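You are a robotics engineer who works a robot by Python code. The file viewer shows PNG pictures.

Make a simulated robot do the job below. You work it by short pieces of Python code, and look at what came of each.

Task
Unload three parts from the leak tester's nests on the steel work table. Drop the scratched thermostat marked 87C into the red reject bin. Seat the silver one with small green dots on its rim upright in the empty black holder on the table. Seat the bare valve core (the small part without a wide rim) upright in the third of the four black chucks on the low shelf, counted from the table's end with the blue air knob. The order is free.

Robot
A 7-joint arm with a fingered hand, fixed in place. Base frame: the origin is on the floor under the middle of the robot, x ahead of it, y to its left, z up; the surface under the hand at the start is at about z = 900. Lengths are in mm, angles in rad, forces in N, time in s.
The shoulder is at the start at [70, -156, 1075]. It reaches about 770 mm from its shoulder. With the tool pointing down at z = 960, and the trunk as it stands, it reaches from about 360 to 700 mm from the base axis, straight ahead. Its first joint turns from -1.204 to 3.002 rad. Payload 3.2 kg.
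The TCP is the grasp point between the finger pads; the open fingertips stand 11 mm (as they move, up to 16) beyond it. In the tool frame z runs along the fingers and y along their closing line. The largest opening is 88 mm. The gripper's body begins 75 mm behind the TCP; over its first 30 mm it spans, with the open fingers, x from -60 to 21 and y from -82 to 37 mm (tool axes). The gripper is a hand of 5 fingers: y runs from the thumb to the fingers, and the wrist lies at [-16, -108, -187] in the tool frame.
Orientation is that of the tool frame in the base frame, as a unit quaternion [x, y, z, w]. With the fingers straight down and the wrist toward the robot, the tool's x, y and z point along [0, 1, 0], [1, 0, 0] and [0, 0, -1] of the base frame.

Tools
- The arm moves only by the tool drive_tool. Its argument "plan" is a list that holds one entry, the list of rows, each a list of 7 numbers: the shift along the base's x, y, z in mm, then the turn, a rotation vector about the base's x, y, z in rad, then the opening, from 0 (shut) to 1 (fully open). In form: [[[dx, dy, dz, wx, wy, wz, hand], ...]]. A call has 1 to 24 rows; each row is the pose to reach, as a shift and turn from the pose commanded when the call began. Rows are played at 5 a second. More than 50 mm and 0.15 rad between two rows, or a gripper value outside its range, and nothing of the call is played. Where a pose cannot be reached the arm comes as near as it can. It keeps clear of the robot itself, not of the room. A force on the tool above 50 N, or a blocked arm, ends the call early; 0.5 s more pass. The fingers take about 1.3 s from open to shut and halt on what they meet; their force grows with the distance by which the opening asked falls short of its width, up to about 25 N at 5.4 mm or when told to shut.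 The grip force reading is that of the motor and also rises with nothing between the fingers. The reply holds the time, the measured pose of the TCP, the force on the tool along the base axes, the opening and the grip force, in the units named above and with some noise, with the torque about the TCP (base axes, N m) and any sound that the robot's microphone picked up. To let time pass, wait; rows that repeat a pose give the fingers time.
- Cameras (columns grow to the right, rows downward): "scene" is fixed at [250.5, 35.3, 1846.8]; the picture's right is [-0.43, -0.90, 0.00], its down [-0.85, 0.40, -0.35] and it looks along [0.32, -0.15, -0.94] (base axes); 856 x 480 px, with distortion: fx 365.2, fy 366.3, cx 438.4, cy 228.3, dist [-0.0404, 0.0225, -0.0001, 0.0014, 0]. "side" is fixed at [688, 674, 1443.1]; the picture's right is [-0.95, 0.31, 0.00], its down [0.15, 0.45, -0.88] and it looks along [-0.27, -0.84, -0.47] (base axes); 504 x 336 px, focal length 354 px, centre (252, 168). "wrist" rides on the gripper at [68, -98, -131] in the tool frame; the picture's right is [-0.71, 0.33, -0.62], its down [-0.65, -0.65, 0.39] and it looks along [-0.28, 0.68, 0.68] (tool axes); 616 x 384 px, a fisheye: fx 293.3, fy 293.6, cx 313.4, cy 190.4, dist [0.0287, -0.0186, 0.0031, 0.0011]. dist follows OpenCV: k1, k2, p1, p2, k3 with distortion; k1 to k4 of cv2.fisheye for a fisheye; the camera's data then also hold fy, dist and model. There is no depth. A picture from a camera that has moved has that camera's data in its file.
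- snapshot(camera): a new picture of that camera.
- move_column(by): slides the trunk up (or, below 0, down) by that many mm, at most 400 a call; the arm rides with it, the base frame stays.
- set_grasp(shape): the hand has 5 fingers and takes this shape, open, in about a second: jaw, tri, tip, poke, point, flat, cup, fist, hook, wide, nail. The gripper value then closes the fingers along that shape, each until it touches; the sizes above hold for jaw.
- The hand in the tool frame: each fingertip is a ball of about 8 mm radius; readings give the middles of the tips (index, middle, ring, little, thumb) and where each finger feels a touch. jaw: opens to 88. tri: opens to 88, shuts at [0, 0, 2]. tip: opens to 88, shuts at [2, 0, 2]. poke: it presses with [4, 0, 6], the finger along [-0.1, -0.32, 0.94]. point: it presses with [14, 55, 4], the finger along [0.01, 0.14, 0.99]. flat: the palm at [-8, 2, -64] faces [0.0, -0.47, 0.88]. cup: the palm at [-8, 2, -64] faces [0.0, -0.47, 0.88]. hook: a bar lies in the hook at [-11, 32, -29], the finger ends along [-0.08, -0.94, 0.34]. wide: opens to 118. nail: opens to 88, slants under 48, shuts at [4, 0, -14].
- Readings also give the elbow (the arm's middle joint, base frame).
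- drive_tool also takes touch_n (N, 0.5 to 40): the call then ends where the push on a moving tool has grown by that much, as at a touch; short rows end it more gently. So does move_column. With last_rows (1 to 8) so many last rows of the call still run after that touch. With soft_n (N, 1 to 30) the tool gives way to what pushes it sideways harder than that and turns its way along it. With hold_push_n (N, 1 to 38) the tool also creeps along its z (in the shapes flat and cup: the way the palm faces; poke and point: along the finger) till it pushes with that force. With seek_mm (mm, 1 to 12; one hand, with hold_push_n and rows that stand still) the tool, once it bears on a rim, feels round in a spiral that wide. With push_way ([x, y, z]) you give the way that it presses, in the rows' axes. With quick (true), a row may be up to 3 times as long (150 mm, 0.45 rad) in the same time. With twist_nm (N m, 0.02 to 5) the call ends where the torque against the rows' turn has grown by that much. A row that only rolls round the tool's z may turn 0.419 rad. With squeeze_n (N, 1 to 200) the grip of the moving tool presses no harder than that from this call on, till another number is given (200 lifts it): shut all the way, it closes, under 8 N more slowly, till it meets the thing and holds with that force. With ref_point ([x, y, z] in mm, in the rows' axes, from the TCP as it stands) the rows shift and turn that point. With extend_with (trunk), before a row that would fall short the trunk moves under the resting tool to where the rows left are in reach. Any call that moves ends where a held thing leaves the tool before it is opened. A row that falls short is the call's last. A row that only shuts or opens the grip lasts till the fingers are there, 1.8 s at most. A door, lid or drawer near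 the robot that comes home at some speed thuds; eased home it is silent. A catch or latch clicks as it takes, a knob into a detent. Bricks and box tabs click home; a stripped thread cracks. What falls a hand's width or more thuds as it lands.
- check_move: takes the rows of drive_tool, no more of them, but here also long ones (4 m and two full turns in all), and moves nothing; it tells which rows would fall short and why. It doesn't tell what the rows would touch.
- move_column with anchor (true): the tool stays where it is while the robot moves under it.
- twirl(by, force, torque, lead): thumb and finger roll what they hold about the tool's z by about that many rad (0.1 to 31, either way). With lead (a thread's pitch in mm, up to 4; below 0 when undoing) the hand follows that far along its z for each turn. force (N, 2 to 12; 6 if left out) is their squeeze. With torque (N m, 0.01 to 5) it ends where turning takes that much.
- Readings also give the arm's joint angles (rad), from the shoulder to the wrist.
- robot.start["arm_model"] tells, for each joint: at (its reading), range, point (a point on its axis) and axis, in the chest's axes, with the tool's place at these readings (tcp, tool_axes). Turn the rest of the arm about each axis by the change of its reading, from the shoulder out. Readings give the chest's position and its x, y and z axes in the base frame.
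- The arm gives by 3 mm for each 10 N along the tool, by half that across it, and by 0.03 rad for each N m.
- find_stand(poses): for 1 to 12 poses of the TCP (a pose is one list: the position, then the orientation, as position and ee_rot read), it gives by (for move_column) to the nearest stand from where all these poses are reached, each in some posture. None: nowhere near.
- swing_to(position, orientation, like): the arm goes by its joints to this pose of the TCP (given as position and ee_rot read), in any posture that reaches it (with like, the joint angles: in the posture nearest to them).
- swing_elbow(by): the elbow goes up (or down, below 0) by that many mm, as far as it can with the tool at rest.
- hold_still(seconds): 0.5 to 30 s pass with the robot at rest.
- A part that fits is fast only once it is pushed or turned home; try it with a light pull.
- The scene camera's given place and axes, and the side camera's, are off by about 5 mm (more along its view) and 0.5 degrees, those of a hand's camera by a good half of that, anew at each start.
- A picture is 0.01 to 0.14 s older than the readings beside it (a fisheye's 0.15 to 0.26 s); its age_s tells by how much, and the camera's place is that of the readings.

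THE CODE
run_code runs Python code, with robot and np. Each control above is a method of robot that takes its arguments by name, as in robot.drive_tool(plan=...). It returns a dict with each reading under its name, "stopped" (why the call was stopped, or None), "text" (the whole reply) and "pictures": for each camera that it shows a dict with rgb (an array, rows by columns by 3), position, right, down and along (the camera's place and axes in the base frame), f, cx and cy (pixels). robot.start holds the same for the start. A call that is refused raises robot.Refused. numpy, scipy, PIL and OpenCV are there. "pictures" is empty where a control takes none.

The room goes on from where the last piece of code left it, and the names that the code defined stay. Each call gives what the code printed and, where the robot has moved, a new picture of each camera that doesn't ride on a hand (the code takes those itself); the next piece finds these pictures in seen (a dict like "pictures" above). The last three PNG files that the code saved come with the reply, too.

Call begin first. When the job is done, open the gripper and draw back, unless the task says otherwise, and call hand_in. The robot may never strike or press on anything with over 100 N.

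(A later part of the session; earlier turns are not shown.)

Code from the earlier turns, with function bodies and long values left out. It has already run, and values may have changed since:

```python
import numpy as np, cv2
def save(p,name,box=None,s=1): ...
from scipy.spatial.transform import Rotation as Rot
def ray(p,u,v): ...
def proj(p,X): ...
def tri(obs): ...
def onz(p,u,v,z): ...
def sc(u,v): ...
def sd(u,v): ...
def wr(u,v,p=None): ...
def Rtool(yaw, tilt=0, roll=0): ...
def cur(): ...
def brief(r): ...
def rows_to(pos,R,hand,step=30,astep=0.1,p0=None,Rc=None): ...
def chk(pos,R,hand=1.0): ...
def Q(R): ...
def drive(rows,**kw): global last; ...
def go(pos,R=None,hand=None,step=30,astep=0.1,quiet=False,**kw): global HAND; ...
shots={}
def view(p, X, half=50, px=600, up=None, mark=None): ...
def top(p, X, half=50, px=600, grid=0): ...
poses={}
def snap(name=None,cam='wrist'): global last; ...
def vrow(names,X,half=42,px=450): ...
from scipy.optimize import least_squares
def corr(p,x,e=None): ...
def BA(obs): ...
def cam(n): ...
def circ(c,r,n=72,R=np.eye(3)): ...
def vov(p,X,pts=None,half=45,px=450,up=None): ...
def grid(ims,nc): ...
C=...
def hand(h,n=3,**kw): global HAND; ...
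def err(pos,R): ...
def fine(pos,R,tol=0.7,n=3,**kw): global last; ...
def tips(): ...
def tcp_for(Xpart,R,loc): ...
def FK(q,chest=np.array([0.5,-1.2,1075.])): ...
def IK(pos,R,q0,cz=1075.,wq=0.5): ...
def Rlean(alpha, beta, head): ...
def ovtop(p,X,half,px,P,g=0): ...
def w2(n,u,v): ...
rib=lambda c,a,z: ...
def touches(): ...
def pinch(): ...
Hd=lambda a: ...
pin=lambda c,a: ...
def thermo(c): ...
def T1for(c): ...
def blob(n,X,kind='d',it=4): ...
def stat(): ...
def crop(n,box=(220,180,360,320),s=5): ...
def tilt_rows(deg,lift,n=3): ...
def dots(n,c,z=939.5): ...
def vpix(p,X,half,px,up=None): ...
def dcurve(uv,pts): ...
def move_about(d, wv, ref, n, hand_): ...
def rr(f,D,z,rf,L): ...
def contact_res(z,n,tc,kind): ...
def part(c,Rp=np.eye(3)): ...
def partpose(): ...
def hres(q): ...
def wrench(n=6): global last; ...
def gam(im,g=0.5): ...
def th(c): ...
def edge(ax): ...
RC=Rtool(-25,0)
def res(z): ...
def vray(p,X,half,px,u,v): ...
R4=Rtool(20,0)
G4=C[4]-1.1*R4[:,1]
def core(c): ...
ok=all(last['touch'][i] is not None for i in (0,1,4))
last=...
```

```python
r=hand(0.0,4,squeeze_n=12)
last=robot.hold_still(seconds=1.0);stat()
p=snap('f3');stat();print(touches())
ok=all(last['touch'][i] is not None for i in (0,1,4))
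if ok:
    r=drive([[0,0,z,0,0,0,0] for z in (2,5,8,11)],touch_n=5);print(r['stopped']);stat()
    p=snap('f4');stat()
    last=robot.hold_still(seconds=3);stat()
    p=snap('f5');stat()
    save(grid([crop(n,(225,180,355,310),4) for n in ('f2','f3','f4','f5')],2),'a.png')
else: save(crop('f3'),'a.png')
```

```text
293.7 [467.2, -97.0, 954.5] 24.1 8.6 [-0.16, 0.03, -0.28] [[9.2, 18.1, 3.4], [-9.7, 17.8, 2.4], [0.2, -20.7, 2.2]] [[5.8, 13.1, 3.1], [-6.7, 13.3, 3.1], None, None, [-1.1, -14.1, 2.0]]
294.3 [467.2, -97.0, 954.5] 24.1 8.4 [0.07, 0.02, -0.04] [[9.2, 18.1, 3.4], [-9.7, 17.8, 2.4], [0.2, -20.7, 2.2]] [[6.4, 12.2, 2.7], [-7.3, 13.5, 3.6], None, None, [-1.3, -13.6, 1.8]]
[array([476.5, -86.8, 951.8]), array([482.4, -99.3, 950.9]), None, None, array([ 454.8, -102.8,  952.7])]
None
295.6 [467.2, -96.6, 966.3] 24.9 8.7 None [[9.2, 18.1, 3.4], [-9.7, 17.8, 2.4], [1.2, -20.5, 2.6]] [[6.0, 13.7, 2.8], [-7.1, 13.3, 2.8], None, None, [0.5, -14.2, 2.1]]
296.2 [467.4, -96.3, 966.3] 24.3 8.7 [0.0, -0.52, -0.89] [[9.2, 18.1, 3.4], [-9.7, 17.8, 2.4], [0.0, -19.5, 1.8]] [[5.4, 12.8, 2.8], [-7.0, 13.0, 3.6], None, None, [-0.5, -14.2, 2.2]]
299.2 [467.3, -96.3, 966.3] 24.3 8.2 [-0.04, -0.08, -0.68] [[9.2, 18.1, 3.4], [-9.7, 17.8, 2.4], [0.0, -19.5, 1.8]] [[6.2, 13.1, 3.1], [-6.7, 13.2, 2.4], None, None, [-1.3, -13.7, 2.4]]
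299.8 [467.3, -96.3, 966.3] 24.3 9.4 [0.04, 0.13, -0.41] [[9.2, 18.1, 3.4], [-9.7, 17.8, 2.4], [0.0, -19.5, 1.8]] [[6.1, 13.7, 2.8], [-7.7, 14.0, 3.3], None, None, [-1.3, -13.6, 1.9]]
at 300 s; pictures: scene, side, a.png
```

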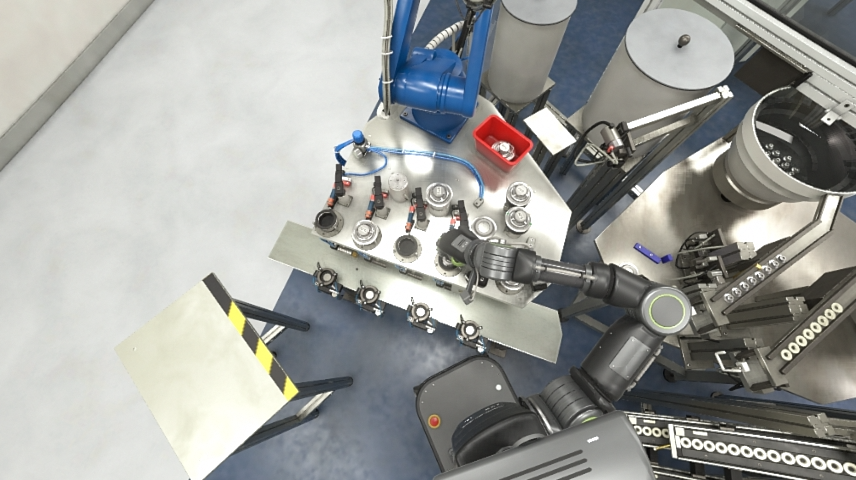

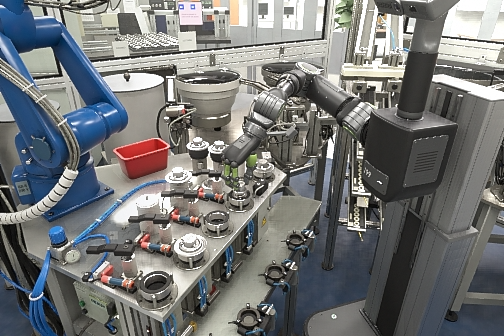

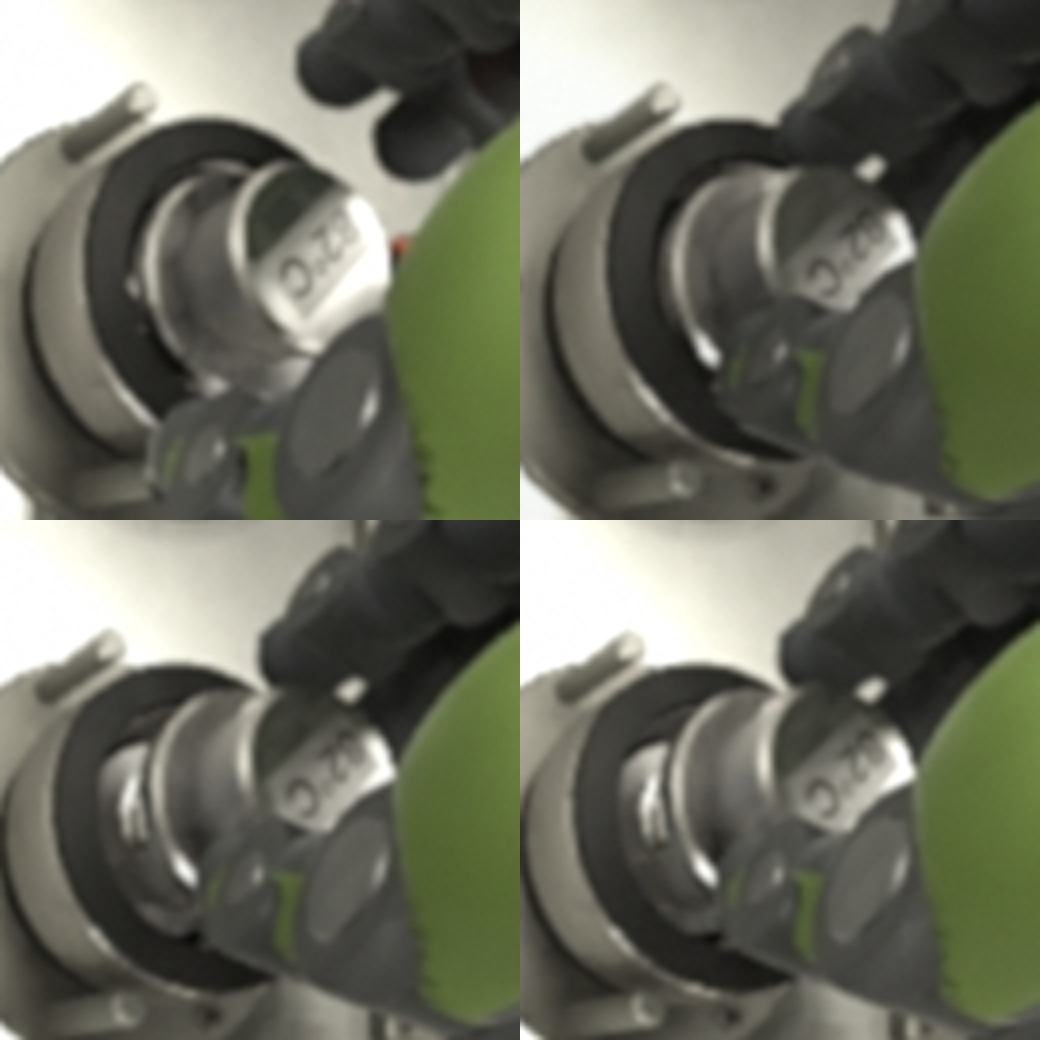

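```python
r=drive([[0,0,z,0,0,0,0] for z in (4,9,15,21,27,33)],touch_n=5);print(r['stopped']);stat()
r=drive([[0,0,z,0,0,0,0] for z in (8,18,28,36,40)]);stat()
p=snap('f6');stat()
X=cur()[0]
sv=robot.snapshot(camera='side')['pictures']['side']
cg=X+[0,0,5.3]
def corem(c,Rp=np.eye(3),L=47,rf=16):
    c=np.array(c,float);z=Rp[:,2]
    return [circ(c-0.5*z,14.3,36,Rp),circ(c-19*z,18.7,36,Rp),circ(c-L*z,rf,36,Rp)]
XV=X+[0,0,-18]
save(np.hstack([vov(cam('f6'),XV,corem(cg),40,800),vov(sv,XV,corem(cg),55,800)]),'b.png')
```

```text
None
301.7 [470.7, -96.0, 1000.1] 21.1 11.9 None [[9.4, 17.3, 3.5], [-9.1, 17.9, 2.9], [-1.1, -20.0, 2.3]] [[5.1, 12.5, 2.5], [-6.7, 13.2, 2.6], None, None, [-1.1, -14.3, 1.8]]
303.1 [468.2, -96.1, 1041.0] 20.6 11.5 None [[9.4, 17.3, 3.5], [-9.1, 17.9, 2.9], [1.2, -19.4, 1.4]] [[6.4, 12.6, 2.4], [-7.3, 12.9, 2.7], None, None, [-1.4, -14.3, 1.3]]
303.7 [468.1, -96.1, 1040.8] 20.6 12.1 [0.43, 0.06, -0.45] [[9.4, 17.3, 3.5], [-9.1, 17.9, 2.9], [1.2, -19.4, 1.4]] [[5.7, 12.3, 1.2], [-6.7, 13.4, 2.2], None, None, [-1.4, -14.3, 1.8]]
at 304 s; pictures: scene, side, b.png
```

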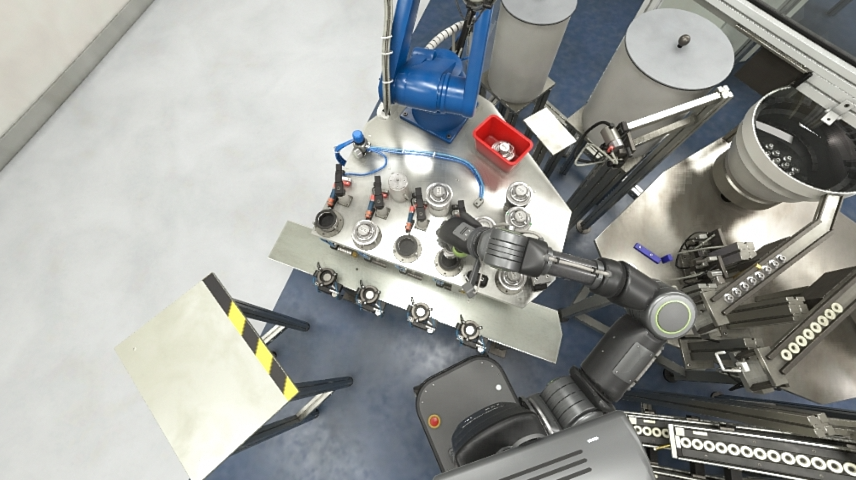

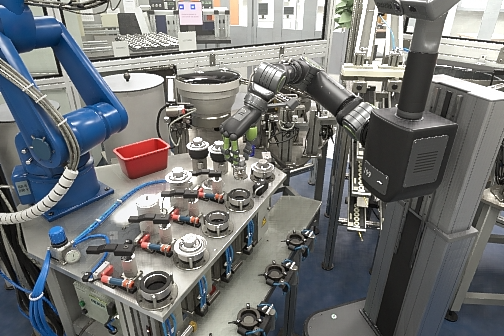

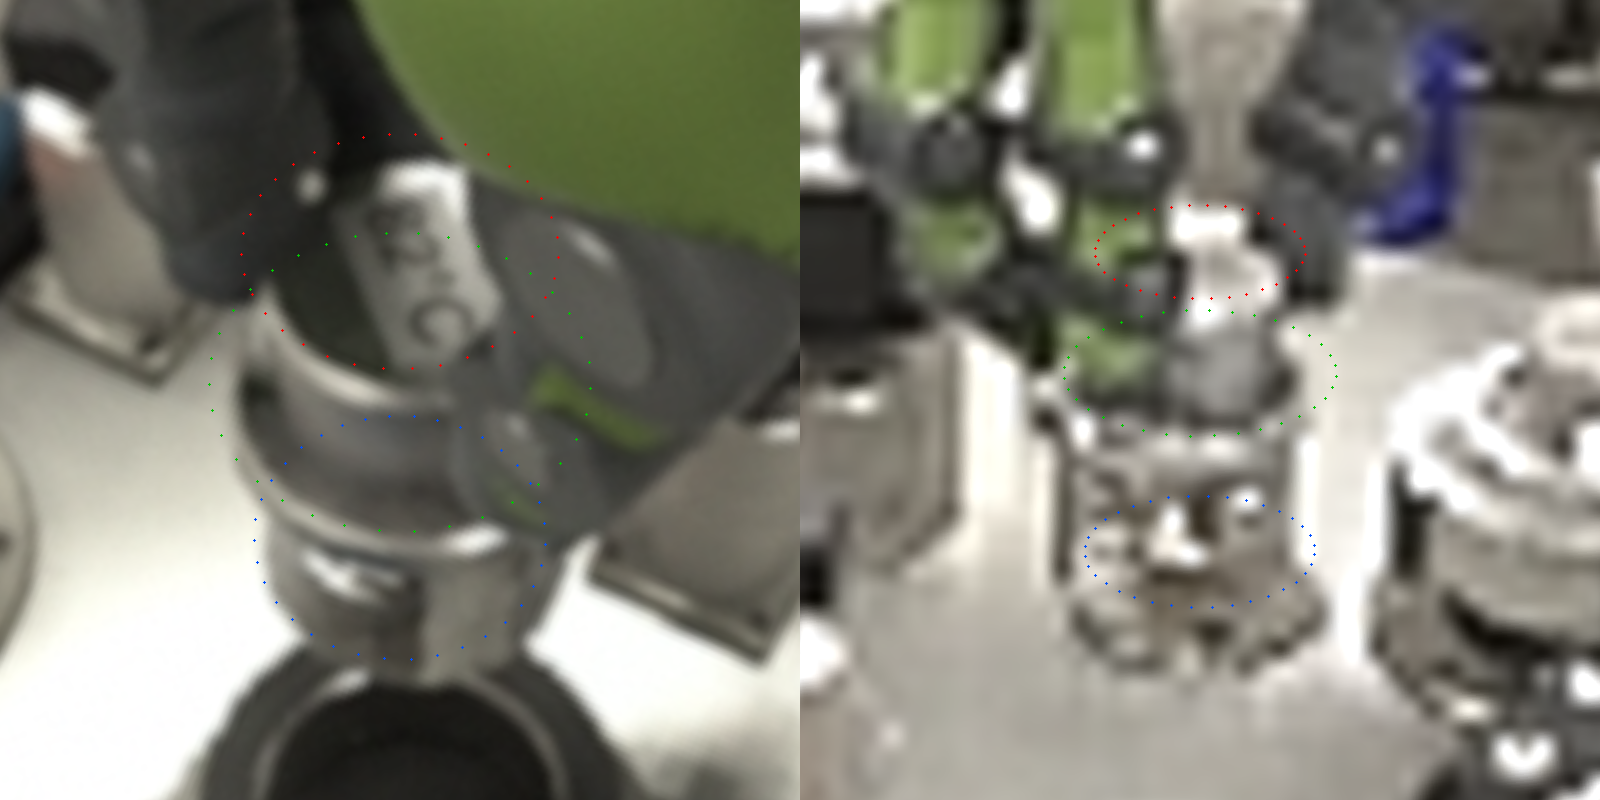

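```python
last=robot.hold_still(seconds=3);stat()
p=snap('f7');stat()
save(grid([crop(n,(235,190,345,300),4.8) for n in ('f5','f6','f7')],3),'a.png')
```

```text
306.7 [468.1, -96.1, 1040.7] 20.3 12.3 [0.02, -0.09, -0.5] [[9.4, 17.3, 3.5], [-9.1, 17.9, 2.9], [0.1, -19.6, 3.2]] [[5.8, 13.4, 3.0], [-6.6, 12.7, 3.3], None, None, [-0.1, -13.7, 2.1]]
307.3 [468.1, -96.1, 1040.7] 20.3 12.0 [0.1, 0.11, -0.87] [[9.4, 17.3, 3.5], [-9.1, 17.9, 2.9], [0.1, -19.6, 3.2]] [[5.5, 12.6, 2.7], [-7.2, 12.5, 2.9], None, None, [0.1, -14.4, 2.4]]
at 307 s; pictures: scene, side, a.png
```

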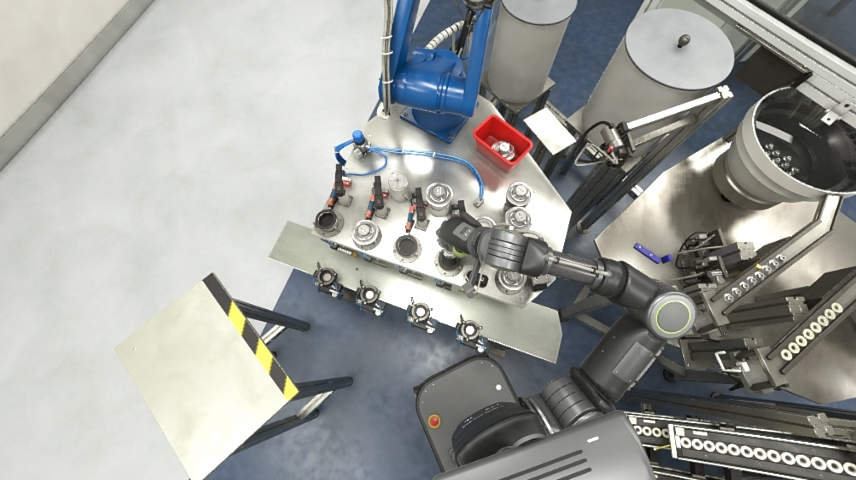

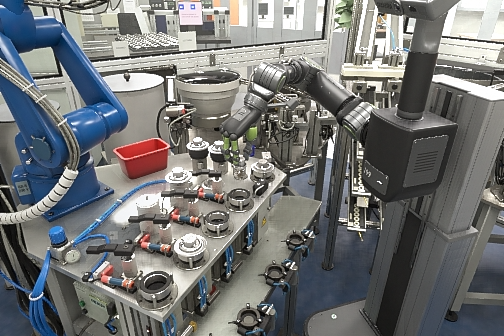

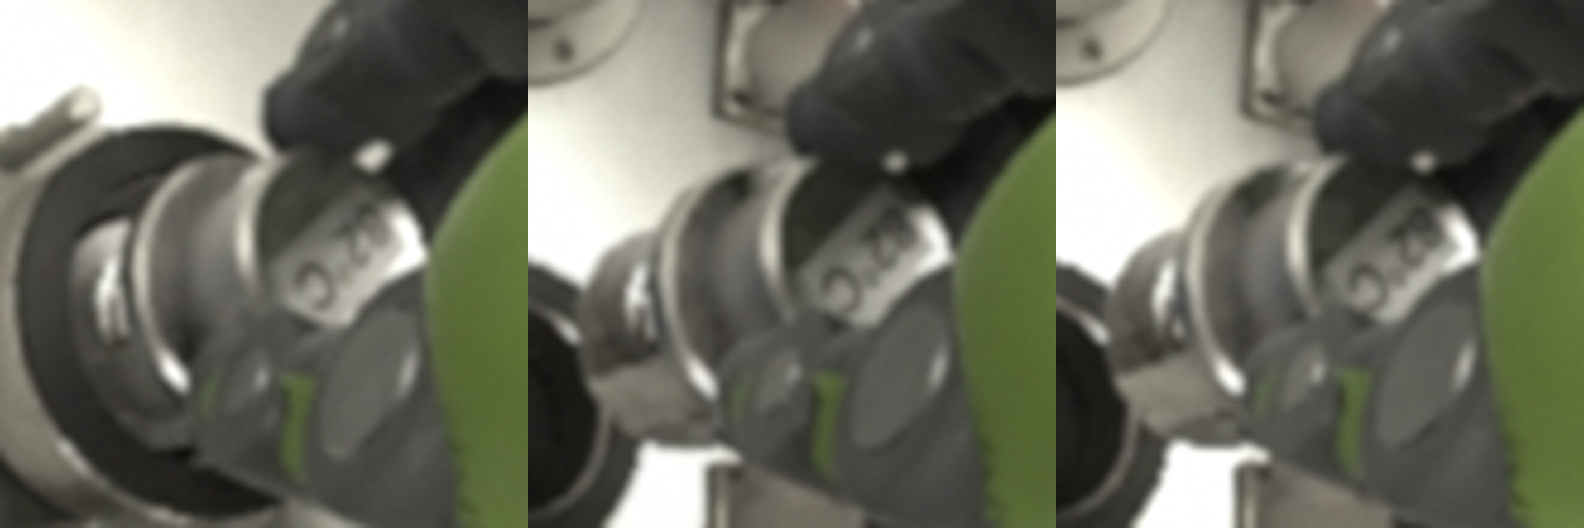

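```python
HAND=0.0
def smooth(pos,R,n,**kw):
    p0,Rc=cur();d=np.array(pos,float)-p0;rv=Rot.from_matrix(R@Rc.T).as_rotvec();rows=[]
    for i in range(1,n+1):
        s=0.75*(0.5-0.5*np.cos(np.pi*i/n))+0.25*i/n
        rows.append([*(d*s),*(rv*s),HAND])
    r=drive(rows,**kw);brief(r);return r
smooth([396,31,1020],RC,16);stat()
smooth([397,30,900],RC,10);stat()
smooth([404,24,835],RC,8,touch_n=4)
p=snap('g1');stat()
save(p,'a.png',None,2)
CH=np.array([406,22,753.]);X=cur()[0]
XV=np.array([406,22,795.])
save(gam(vov(cam('g1'),XV,corem(X+[0,0,3])+[circ(CH,18.3),circ(CH,26.8)],65,1000),0.7),'b.png')
```

```text
stopped: None {'t': 311.5, 'position': [394.8, 30.5, 1018.9], 'ft_force': [-0.3, 0.6, 0.0], 'moment': [0.0, 0.0, 0.0], 'gripper_width': 20.4, 'grip_force': 11.9, 'joint angles': [2.59, 0.374, 1.176, 2.058, -1.319, -1.454, 1.92], 'elbow': [201.5, -221.0, 1274.8], 'chest position': [1.2, -1.0, 1073.6]}
311.5 [394.8, 30.5, 1018.9] 20.4 11.9 None [[9.7, 15.7, 1.6], [-9.7, 18.2, 2.8], [0.0, -19.6, 1.8]] [[7.5, 11.3, 2.3], [-6.9, 13.0, 2.5], None, None, [0.0, -13.8, 2.6]]
stopped: None {'t': 313.9, 'position': [398.0, 28.7, 899.7], 'ft_force': [-0.3, -0.6, -1.4], 'moment': [-0.01, -0.01, -0.02], 'gripper_width': 19.1, 'grip_force': 7.9, 'joint angles': [2.416, 0.246, 1.004, 2.169, -1.574, -1.267, 2.197], 'elbow': [246.9, -191.9, 1249.3], 'chest position': [0.7, -0.4, 1073.4]}
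313.9 [398.0, 28.7, 899.7] 19.1 7.9 None [[9.1, 16.1, 2.5], [-8.6, 18.4, 3.1], [-0.1, -20.3, 2.5]] [[6.0, 12.0, 2.5], [-5.8, 13.8, 3.1], None, None, [-0.7, -14.5, 3.3]]
stopped: None {'t': 317.0, 'position': [404.3, 25.0, 833.9], 'ft_force': [0.4, 0.2, -0.6], 'moment': [0.03, -0.03, 0.0], 'gripper_width': 21.1, 'grip_force': 7.9, 'joint angles': [2.285, 0.141, 0.88, 2.145, -1.744, -1.178, 2.351], 'elbow': [273.5, -169.0, 1219.0], 'chest position': [1.0, 0.5, 1073.3]}
317.6 [404.3, 25.0, 834.1] 20.3 8.5 [0.13, 0.14, -0.53] [[8.2, 17.0, 3.5], [-10.0, 18.0, 2.8], [-0.9, -20.3, 2.6]] [[5.9, 13.1, 3.6], [-6.9, 13.2, 3.2], None, None, [-0.7, -13.9, 1.8]]
at 318 s; pictures: scene, side, a.png, b.png
```

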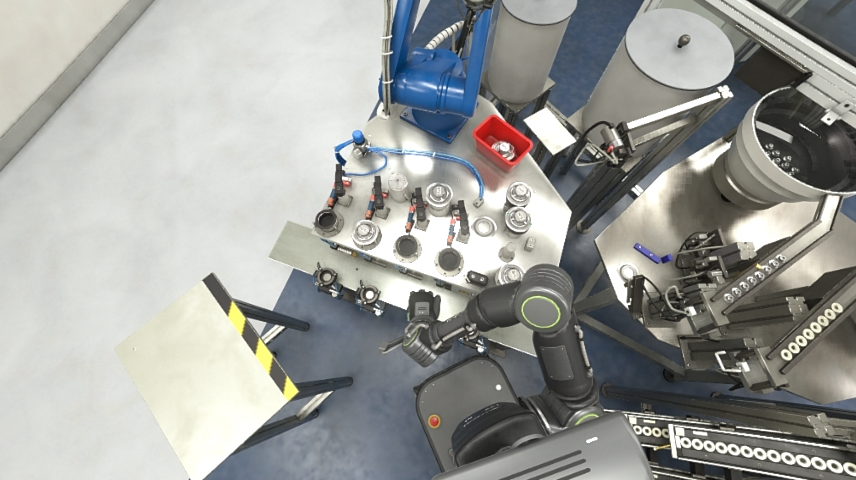

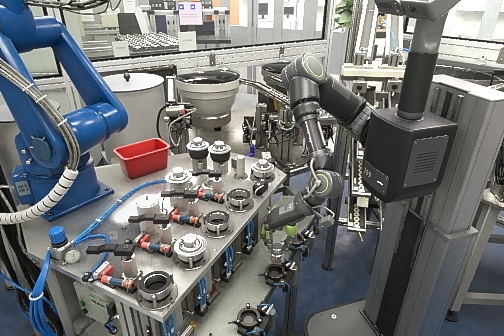

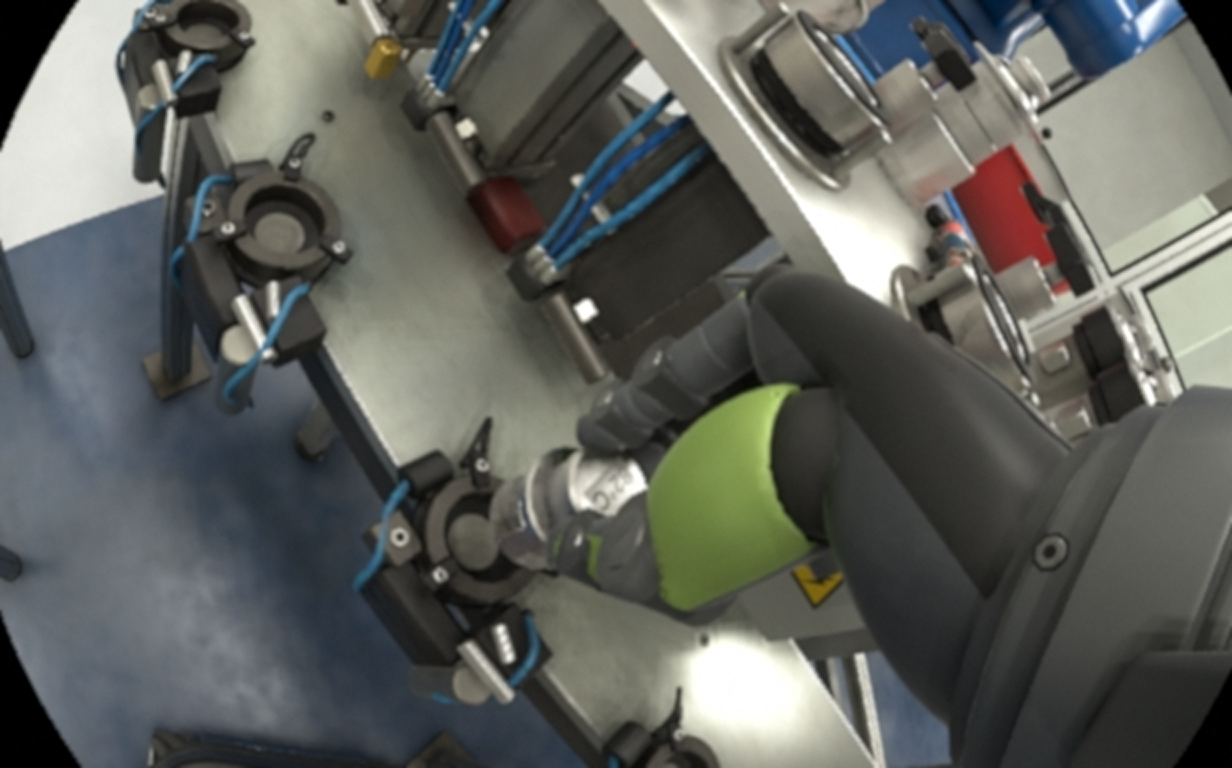

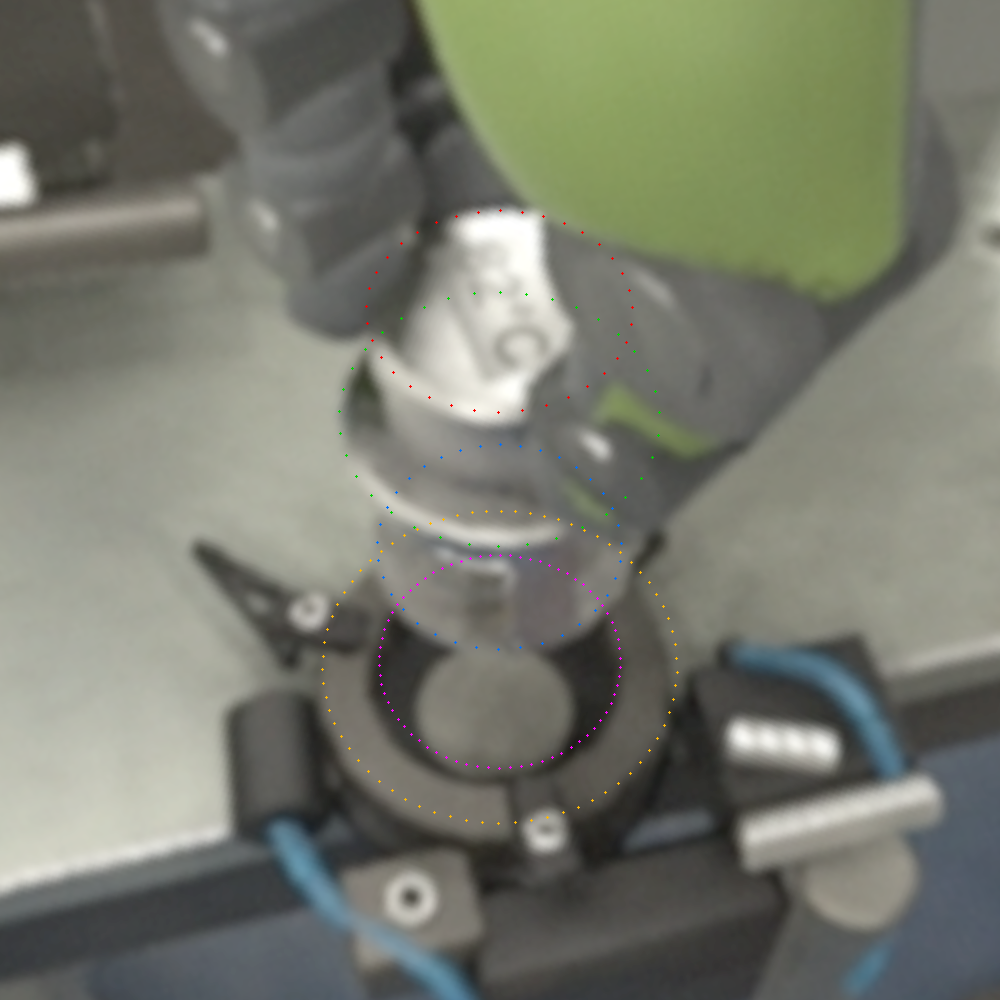

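```python
fg=vpix(cam('g1'),XV,65,1000)
Dg=dict(hub=[(368,340),(420,398),(490,420),(495,212),(460,215)],fl=[(340,420),(372,490),(440,533),(500,547),(560,538),(355,365)],foot=[(376,545),(400,608),(450,642),(510,651),(570,635),(615,592),(632,560)])
def cres(f,D,z,L,rf):
    Rp=Rot.from_rotvec([z[3],z[4],0]).as_matrix();zz=Rp[:,2];c=z[:3]
    return np.r_[dcurve(f(circ(c-0.8*zz,14.4,360,Rp)),np.array(D['hub'],float)),dcurve(f(circ(c-19.5*zz,18.6,360,Rp)),np.array(D['fl'],float)),dcurve(f(circ(c-L*zz,rf,360,Rp)),np.array(D['foot'],float))]
Tg=[[6.0,12.6,2.9],[-6.6,13.3,3.0],[-0.6,-14.1,2.4]]
def res(z): return np.r_[cres(fg,Dg,z,z[5],z[6]),[5*contact_res(z,'g1',t,'h')[0] for t in Tg],(z[5]-47.5)*3]
s=least_squares(res,np.r_[X+[0,0,3],0,0,47.5,16],x_scale=[1,1,1,.02,.02,1,1]);z=s.x;print(s.fun.round(1))
cp=z[:3].copy();Rp=Rot.from_rotvec([z[3],z[4],0]).as_matrix();LC,RFC=z[5:]
foot=cp-LC*Rp[:,2];print(cp-X,np.degrees(z[3:5]).round(1),LC,RFC,'foot',foot.round(1))
cb=np.array([(372,680),(400,748),(480,782),(560,764),(618,680)],float);co=np.array([(316,680),(370,790),(480,838),(620,790),(676,670)],float);cf=np.array([(415,705),(573,708),(440,660),(550,662)],float)
def chres(q): return np.r_[dcurve(fg(circ(q,18.4,360)),cb),dcurve(fg(circ(q,26.8,360)),co),dcurve(fg(circ(q-[0,0,11.9],12.2,360)),cf)]
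for zf in (751,752,753,754):
    s2=least_squares(lambda q:chres(np.array([*q,zf])),CH[:2]);print(zf,s2.x.round(1),np.abs(s2.fun).mean().round(1))
s2=least_squares(chres,CH);print(s2.x.round(1),s2.fun.round(1))
p0,Rc=poses['g1'];part_in_tool=(Rc.T@(cp-p0),Rc.T@Rp)
sv=robot.snapshot(camera='side')['pictures']['side']
save(np.hstack([gam(vov(sv,XV,corem(cp,Rp,LC,RFC)+[circ(CH,18.3),circ(CH,26.8)],70,750),.8),gam(vov(cam('g1'),XV,corem(cp,Rp,LC,RFC)+[circ(s2.x,18.4),circ(s2.x,26.8)],65,750),0.7)]),'b.png')
```

```text
[ 1.4 -0.9  1.3 -2.  -0.2  2.9 -1.8 -3.7  0.4  1.   1.8 -1.7  0.6  0.7
  0.3  0.3 -1.8  1.7 -2.   1.5  0.8  1.3]
[ 0.10529995 -0.0892602   2.62139721] [-2.2 -0.6] 47.926452246709225 17.11712691611235 foot [404.9  23.  788.8]
751 [406.1  23.6] 1.8
752 [405.8  23.9] 1.6
753 [405.6  24.3] 1.4
754 [405.4  24.7] 1.4
[405.4  24.7 753.9] [-0.1  3.  -0.1 -1.7  1.  -0.4 -2.7  0.5 -1.6  3.   1.6  0.2 -1.3 -2.4]
at 318 s; pictures: b.png
```

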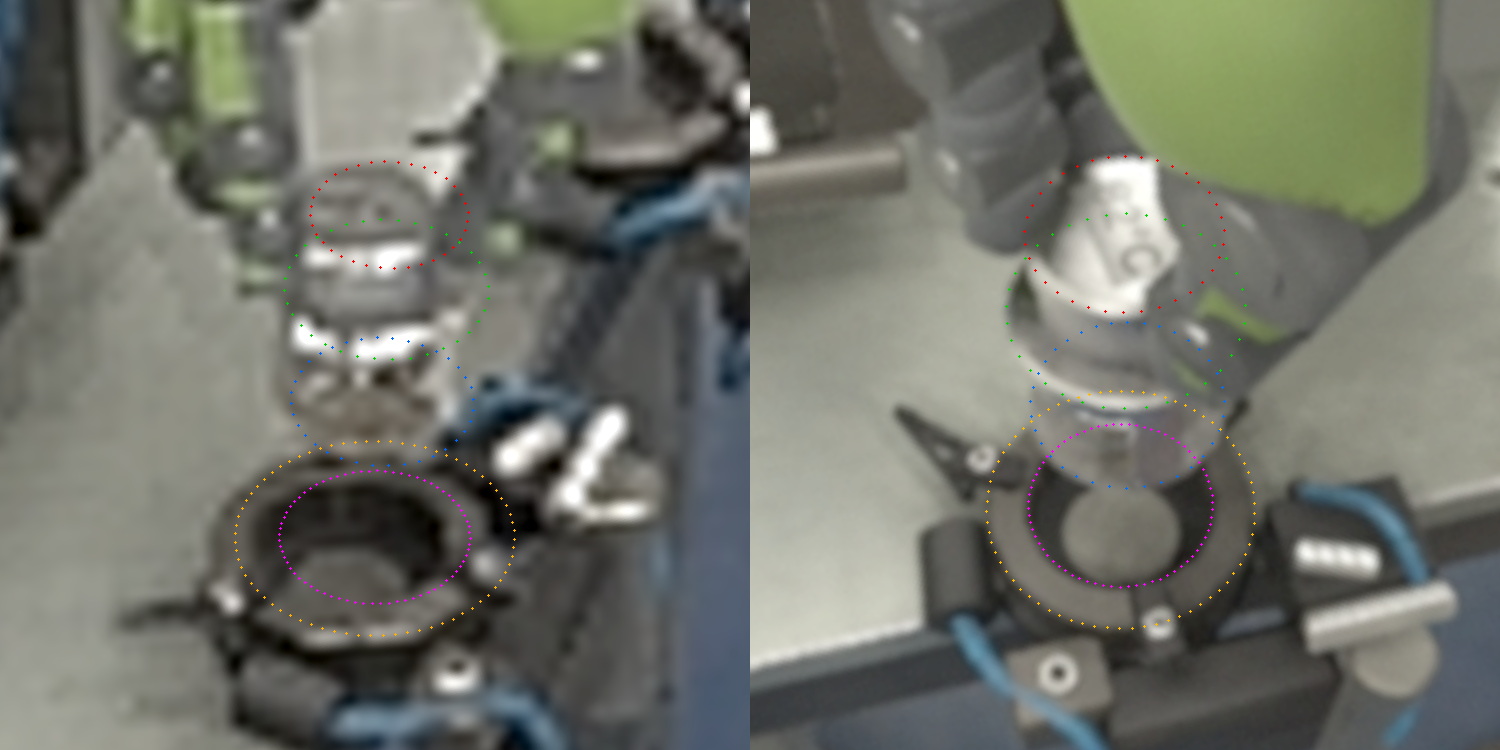

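```python
CH2=np.array([405.5,24.4,753.5])
r=drive([[1.2*min(z,10)/10,0.3*min(z,10)/10,-z,0,0,0,0] for z in (5,10,16,22,27,30)],touch_n=3);brief(r)
p=snap('g2');stat()
cp,Rp=partpose();print(cp.round(1),(cp-LC*Rp[:,2]).round(1))
XV=np.array([405.5,24.4,765.])
sv=robot.snapshot(camera='side')['pictures']['side'];shots['g2s']=sv
save(gam(vov(cam('g2'),XV,corem(cp,Rp,LC,RFC)+[circ(CH2,18.4),circ(CH2,26.8)],45,1000),0.65),'b.png')
save(gam(vov(sv,XV,None,55,800),.8),'a.png')
```

```text
stopped: None {'t': 319.3, 'position': [406.3, 25.5, 803.3], 'ft_force': [-0.2, -0.5, 0.1], 'moment': [-0.02, 0.0, 0.02], 'gripper_width': 20.5, 'grip_force': 8.0, 'joint angles': [2.218, 0.079, 0.826, 2.11, -1.81, -1.143, 2.419], 'elbow': [279.5, -155.5, 1208.2], 'chest position': [1.0, 0.6, 1073.3]}
319.9 [406.2, 25.5, 803.5] 20.5 8.2 [0.01, 0.17, -0.81] [[8.2, 17.0, 3.5], [-10.0, 18.0, 2.8], [-0.9, -20.3, 2.6]] [[5.9, 12.5, 3.0], [-7.5, 13.5, 2.7], None, None, [-0.8, -13.9, 3.2]]
[406.3  25.4 806.1] [406.8  23.5 758.2]
at 320 s; pictures: scene, side, b.png, a.png
```

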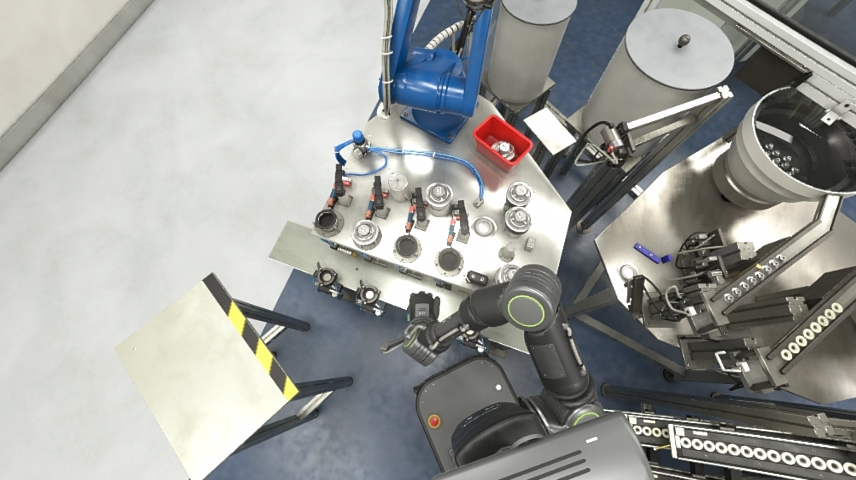

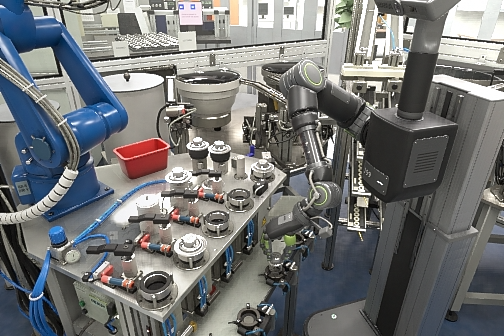

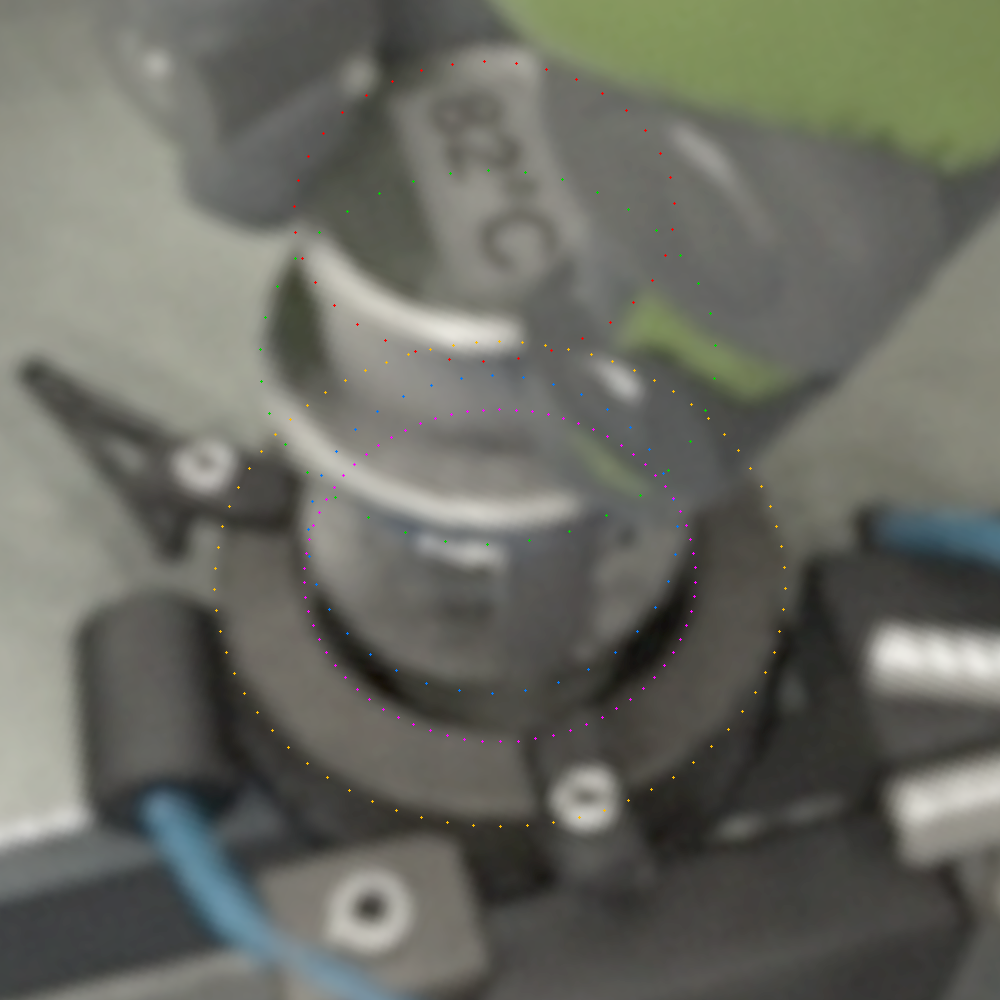

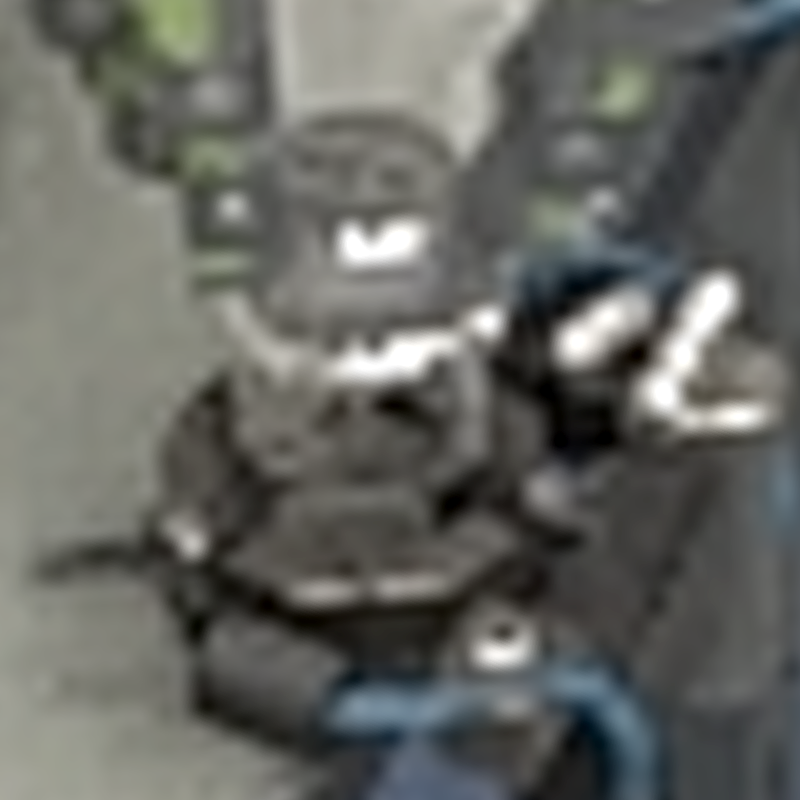

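```python
z0=cur()[0][2]
for i in range(10):
    r=drive([[0,0,-1,0,0,0,0],[0,0,-2,0,0,0,0]]+[[0,0,-2,0,0,0,0]]*2)
    print(round(r['position'][2]-z0,1),r['position'],r['mean force'],r['moment'],r['gripper_width'])
    if r['mean force'][2]>0.3 or np.hypot(*r['mean force'][:2])>1.5: break
print(wrench(4))
p=snap('g3');stat()
cp,Rp=partpose();print(cp.round(1),(cp-LC*Rp[:,2]).round(1))
sv=robot.snapshot(camera='side')['pictures']['side']
save(gam(vov(cam('g3'),XV,corem(cp,Rp,LC,RFC)+[circ(CH2,18.4),circ(CH2,26.8)],45,1000),0.65),'b.png')
save(gam(vov(sv,XV,None,55,800),.8),'a.png')
```

```text
-1.4 [405.9, 25.4, 802.1] [0.03, 0.46, -0.51] [0.02, 0.02, -0.01] 20.5
-2.5 [406.6, 24.8, 801.0] [0.48, -0.19, -0.88] [-0.01, 0.0, -0.01] 20.5
-4.5 [405.5, 25.2, 799.0] [-0.22, -0.2, -1.26] [-0.02, 0.03, -0.03] 24.3
-7.0 [405.1, 25.5, 796.5] [-0.13, -0.5, -0.95] [-0.01, 0.01, -0.01] 24.6
-7.9 [404.8, 25.0, 795.6] [0.35, 0.06, 0.93] [-0.01, 0.01, 0.0] 24.6
(array([ 0.34, -0.16,  0.78]), array([0.003, 0.028, 0.012]))
326.9 [404.7, 25.0, 795.6] 24.6 8.4 [0.02, 0.0, 0.25] [[8.9, 15.7, 2.0], [-10.0, 18.0, 2.8], [0.1, -19.4, 1.9]] [[5.3, 12.8, 2.6], [-7.4, 12.6, 3.0], None, None, [-0.7, -14.4, 2.2]]
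[404.8  24.9 798.2] [405.3  23.  750.3]
at 327 s; pictures: scene, side, b.png, a.png
```

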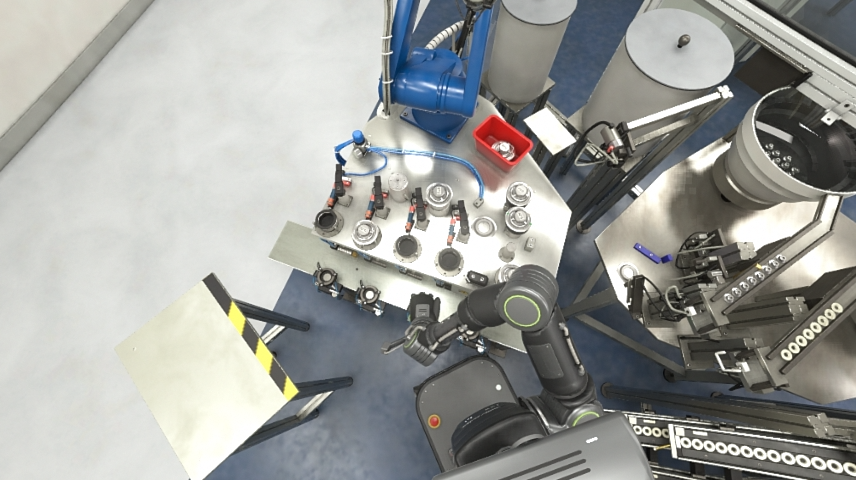

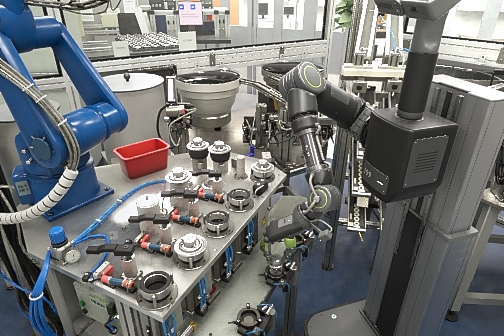

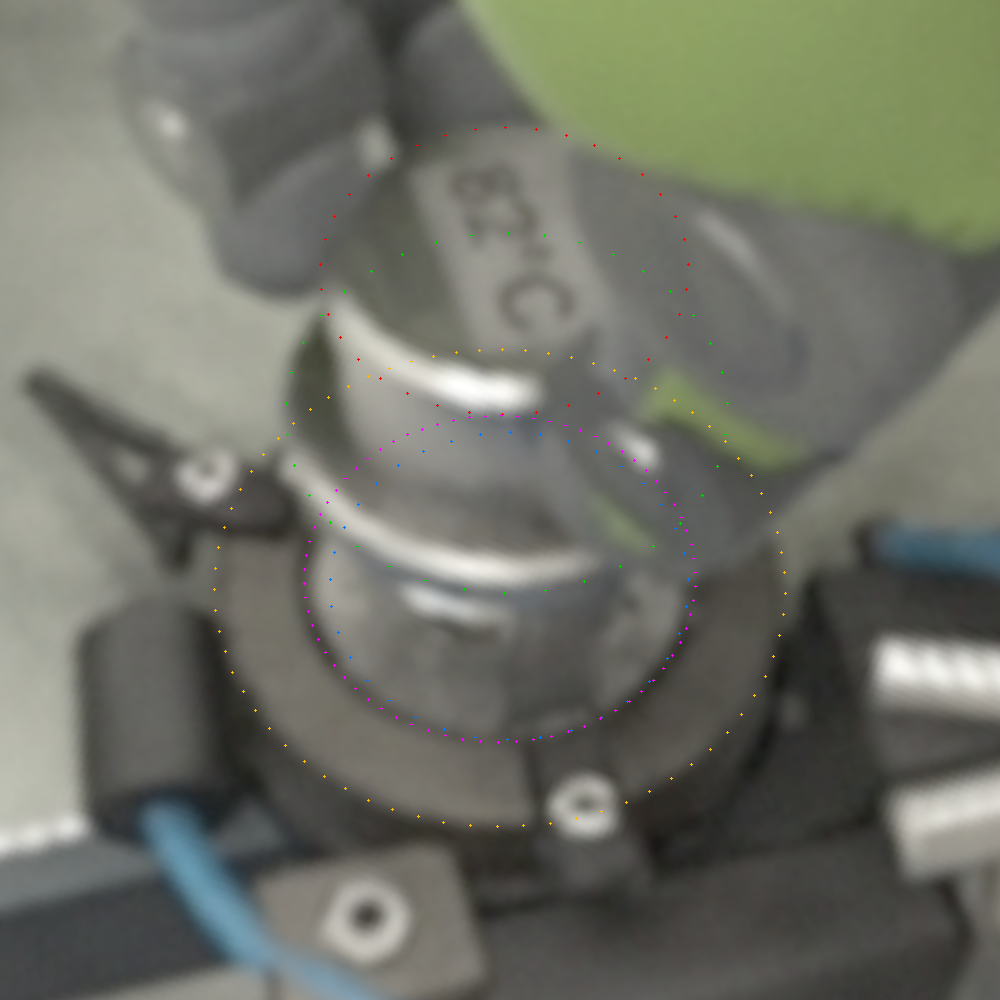

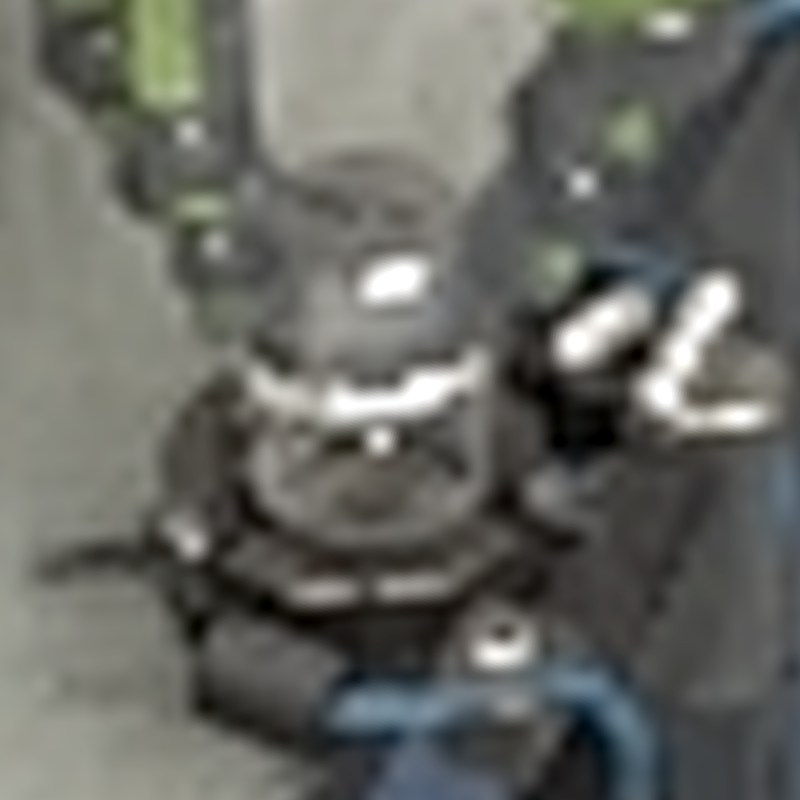

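```python
r=drive([[0,0,1.5,0,0,0,0],[1,-0.5,2,0,0,0,0],[2,-1,2,0,0,0,0],[2,-1,2,0,0,0,0],[2,-1,2,0,0,0,0]]);print(r['position'],r['mean force'])
for i in range(10):
    r=drive([[0,0,-1,0,0,0,0],[0,0,-2,0,0,0,0]]+[[0,0,-2,0,0,0,0]]*2)
    print(round(r['position'][2]-z0,1),r['position'],r['mean force'],r['moment'],r['gripper_width'])
    if r['mean force'][2]>0.3 or np.hypot(*r['mean force'][:2])>1.5: break
print(wrench(4))
p=snap('g4');stat()
cp,Rp=partpose();print(cp.round(1),(cp-LC*Rp[:,2]).round(1))
sv=robot.snapshot(camera='side')['pictures']['side']
save(gam(vov(cam('g4'),XV,corem(cp,Rp,LC,RFC)+[circ(CH2,18.4),circ(CH2,26.8)],45,1000),0.65),'b.png')
save(gam(vov(sv,XV,None,55,800),.8),'a.png')
```

```text
[408.2, 24.0, 796.5] [0.21, -0.63, -0.67]
-8.0 [406.8, 24.4, 795.5] [-0.02, -0.45, 1.53] [-0.01, -0.02, -0.01] 24.6
(array([-0.2 , -0.17,  0.91]), array([ 0.005, -0.03 ,  0.012]))
331.6 [406.8, 24.4, 795.5] 24.6 8.2 [-0.26, -0.65, 0.62] [[8.9, 15.7, 2.0], [-10.0, 18.0, 2.8], [0.1, -19.4, 1.9]] [[6.0, 11.4, 1.5], [-6.8, 12.3, 2.7], None, None, [-1.5, -13.7, 2.2]]
[406.9  24.3 798.1] [407.4  22.4 750.2]
at 332 s; pictures: scene, side, b.png, a.png
```

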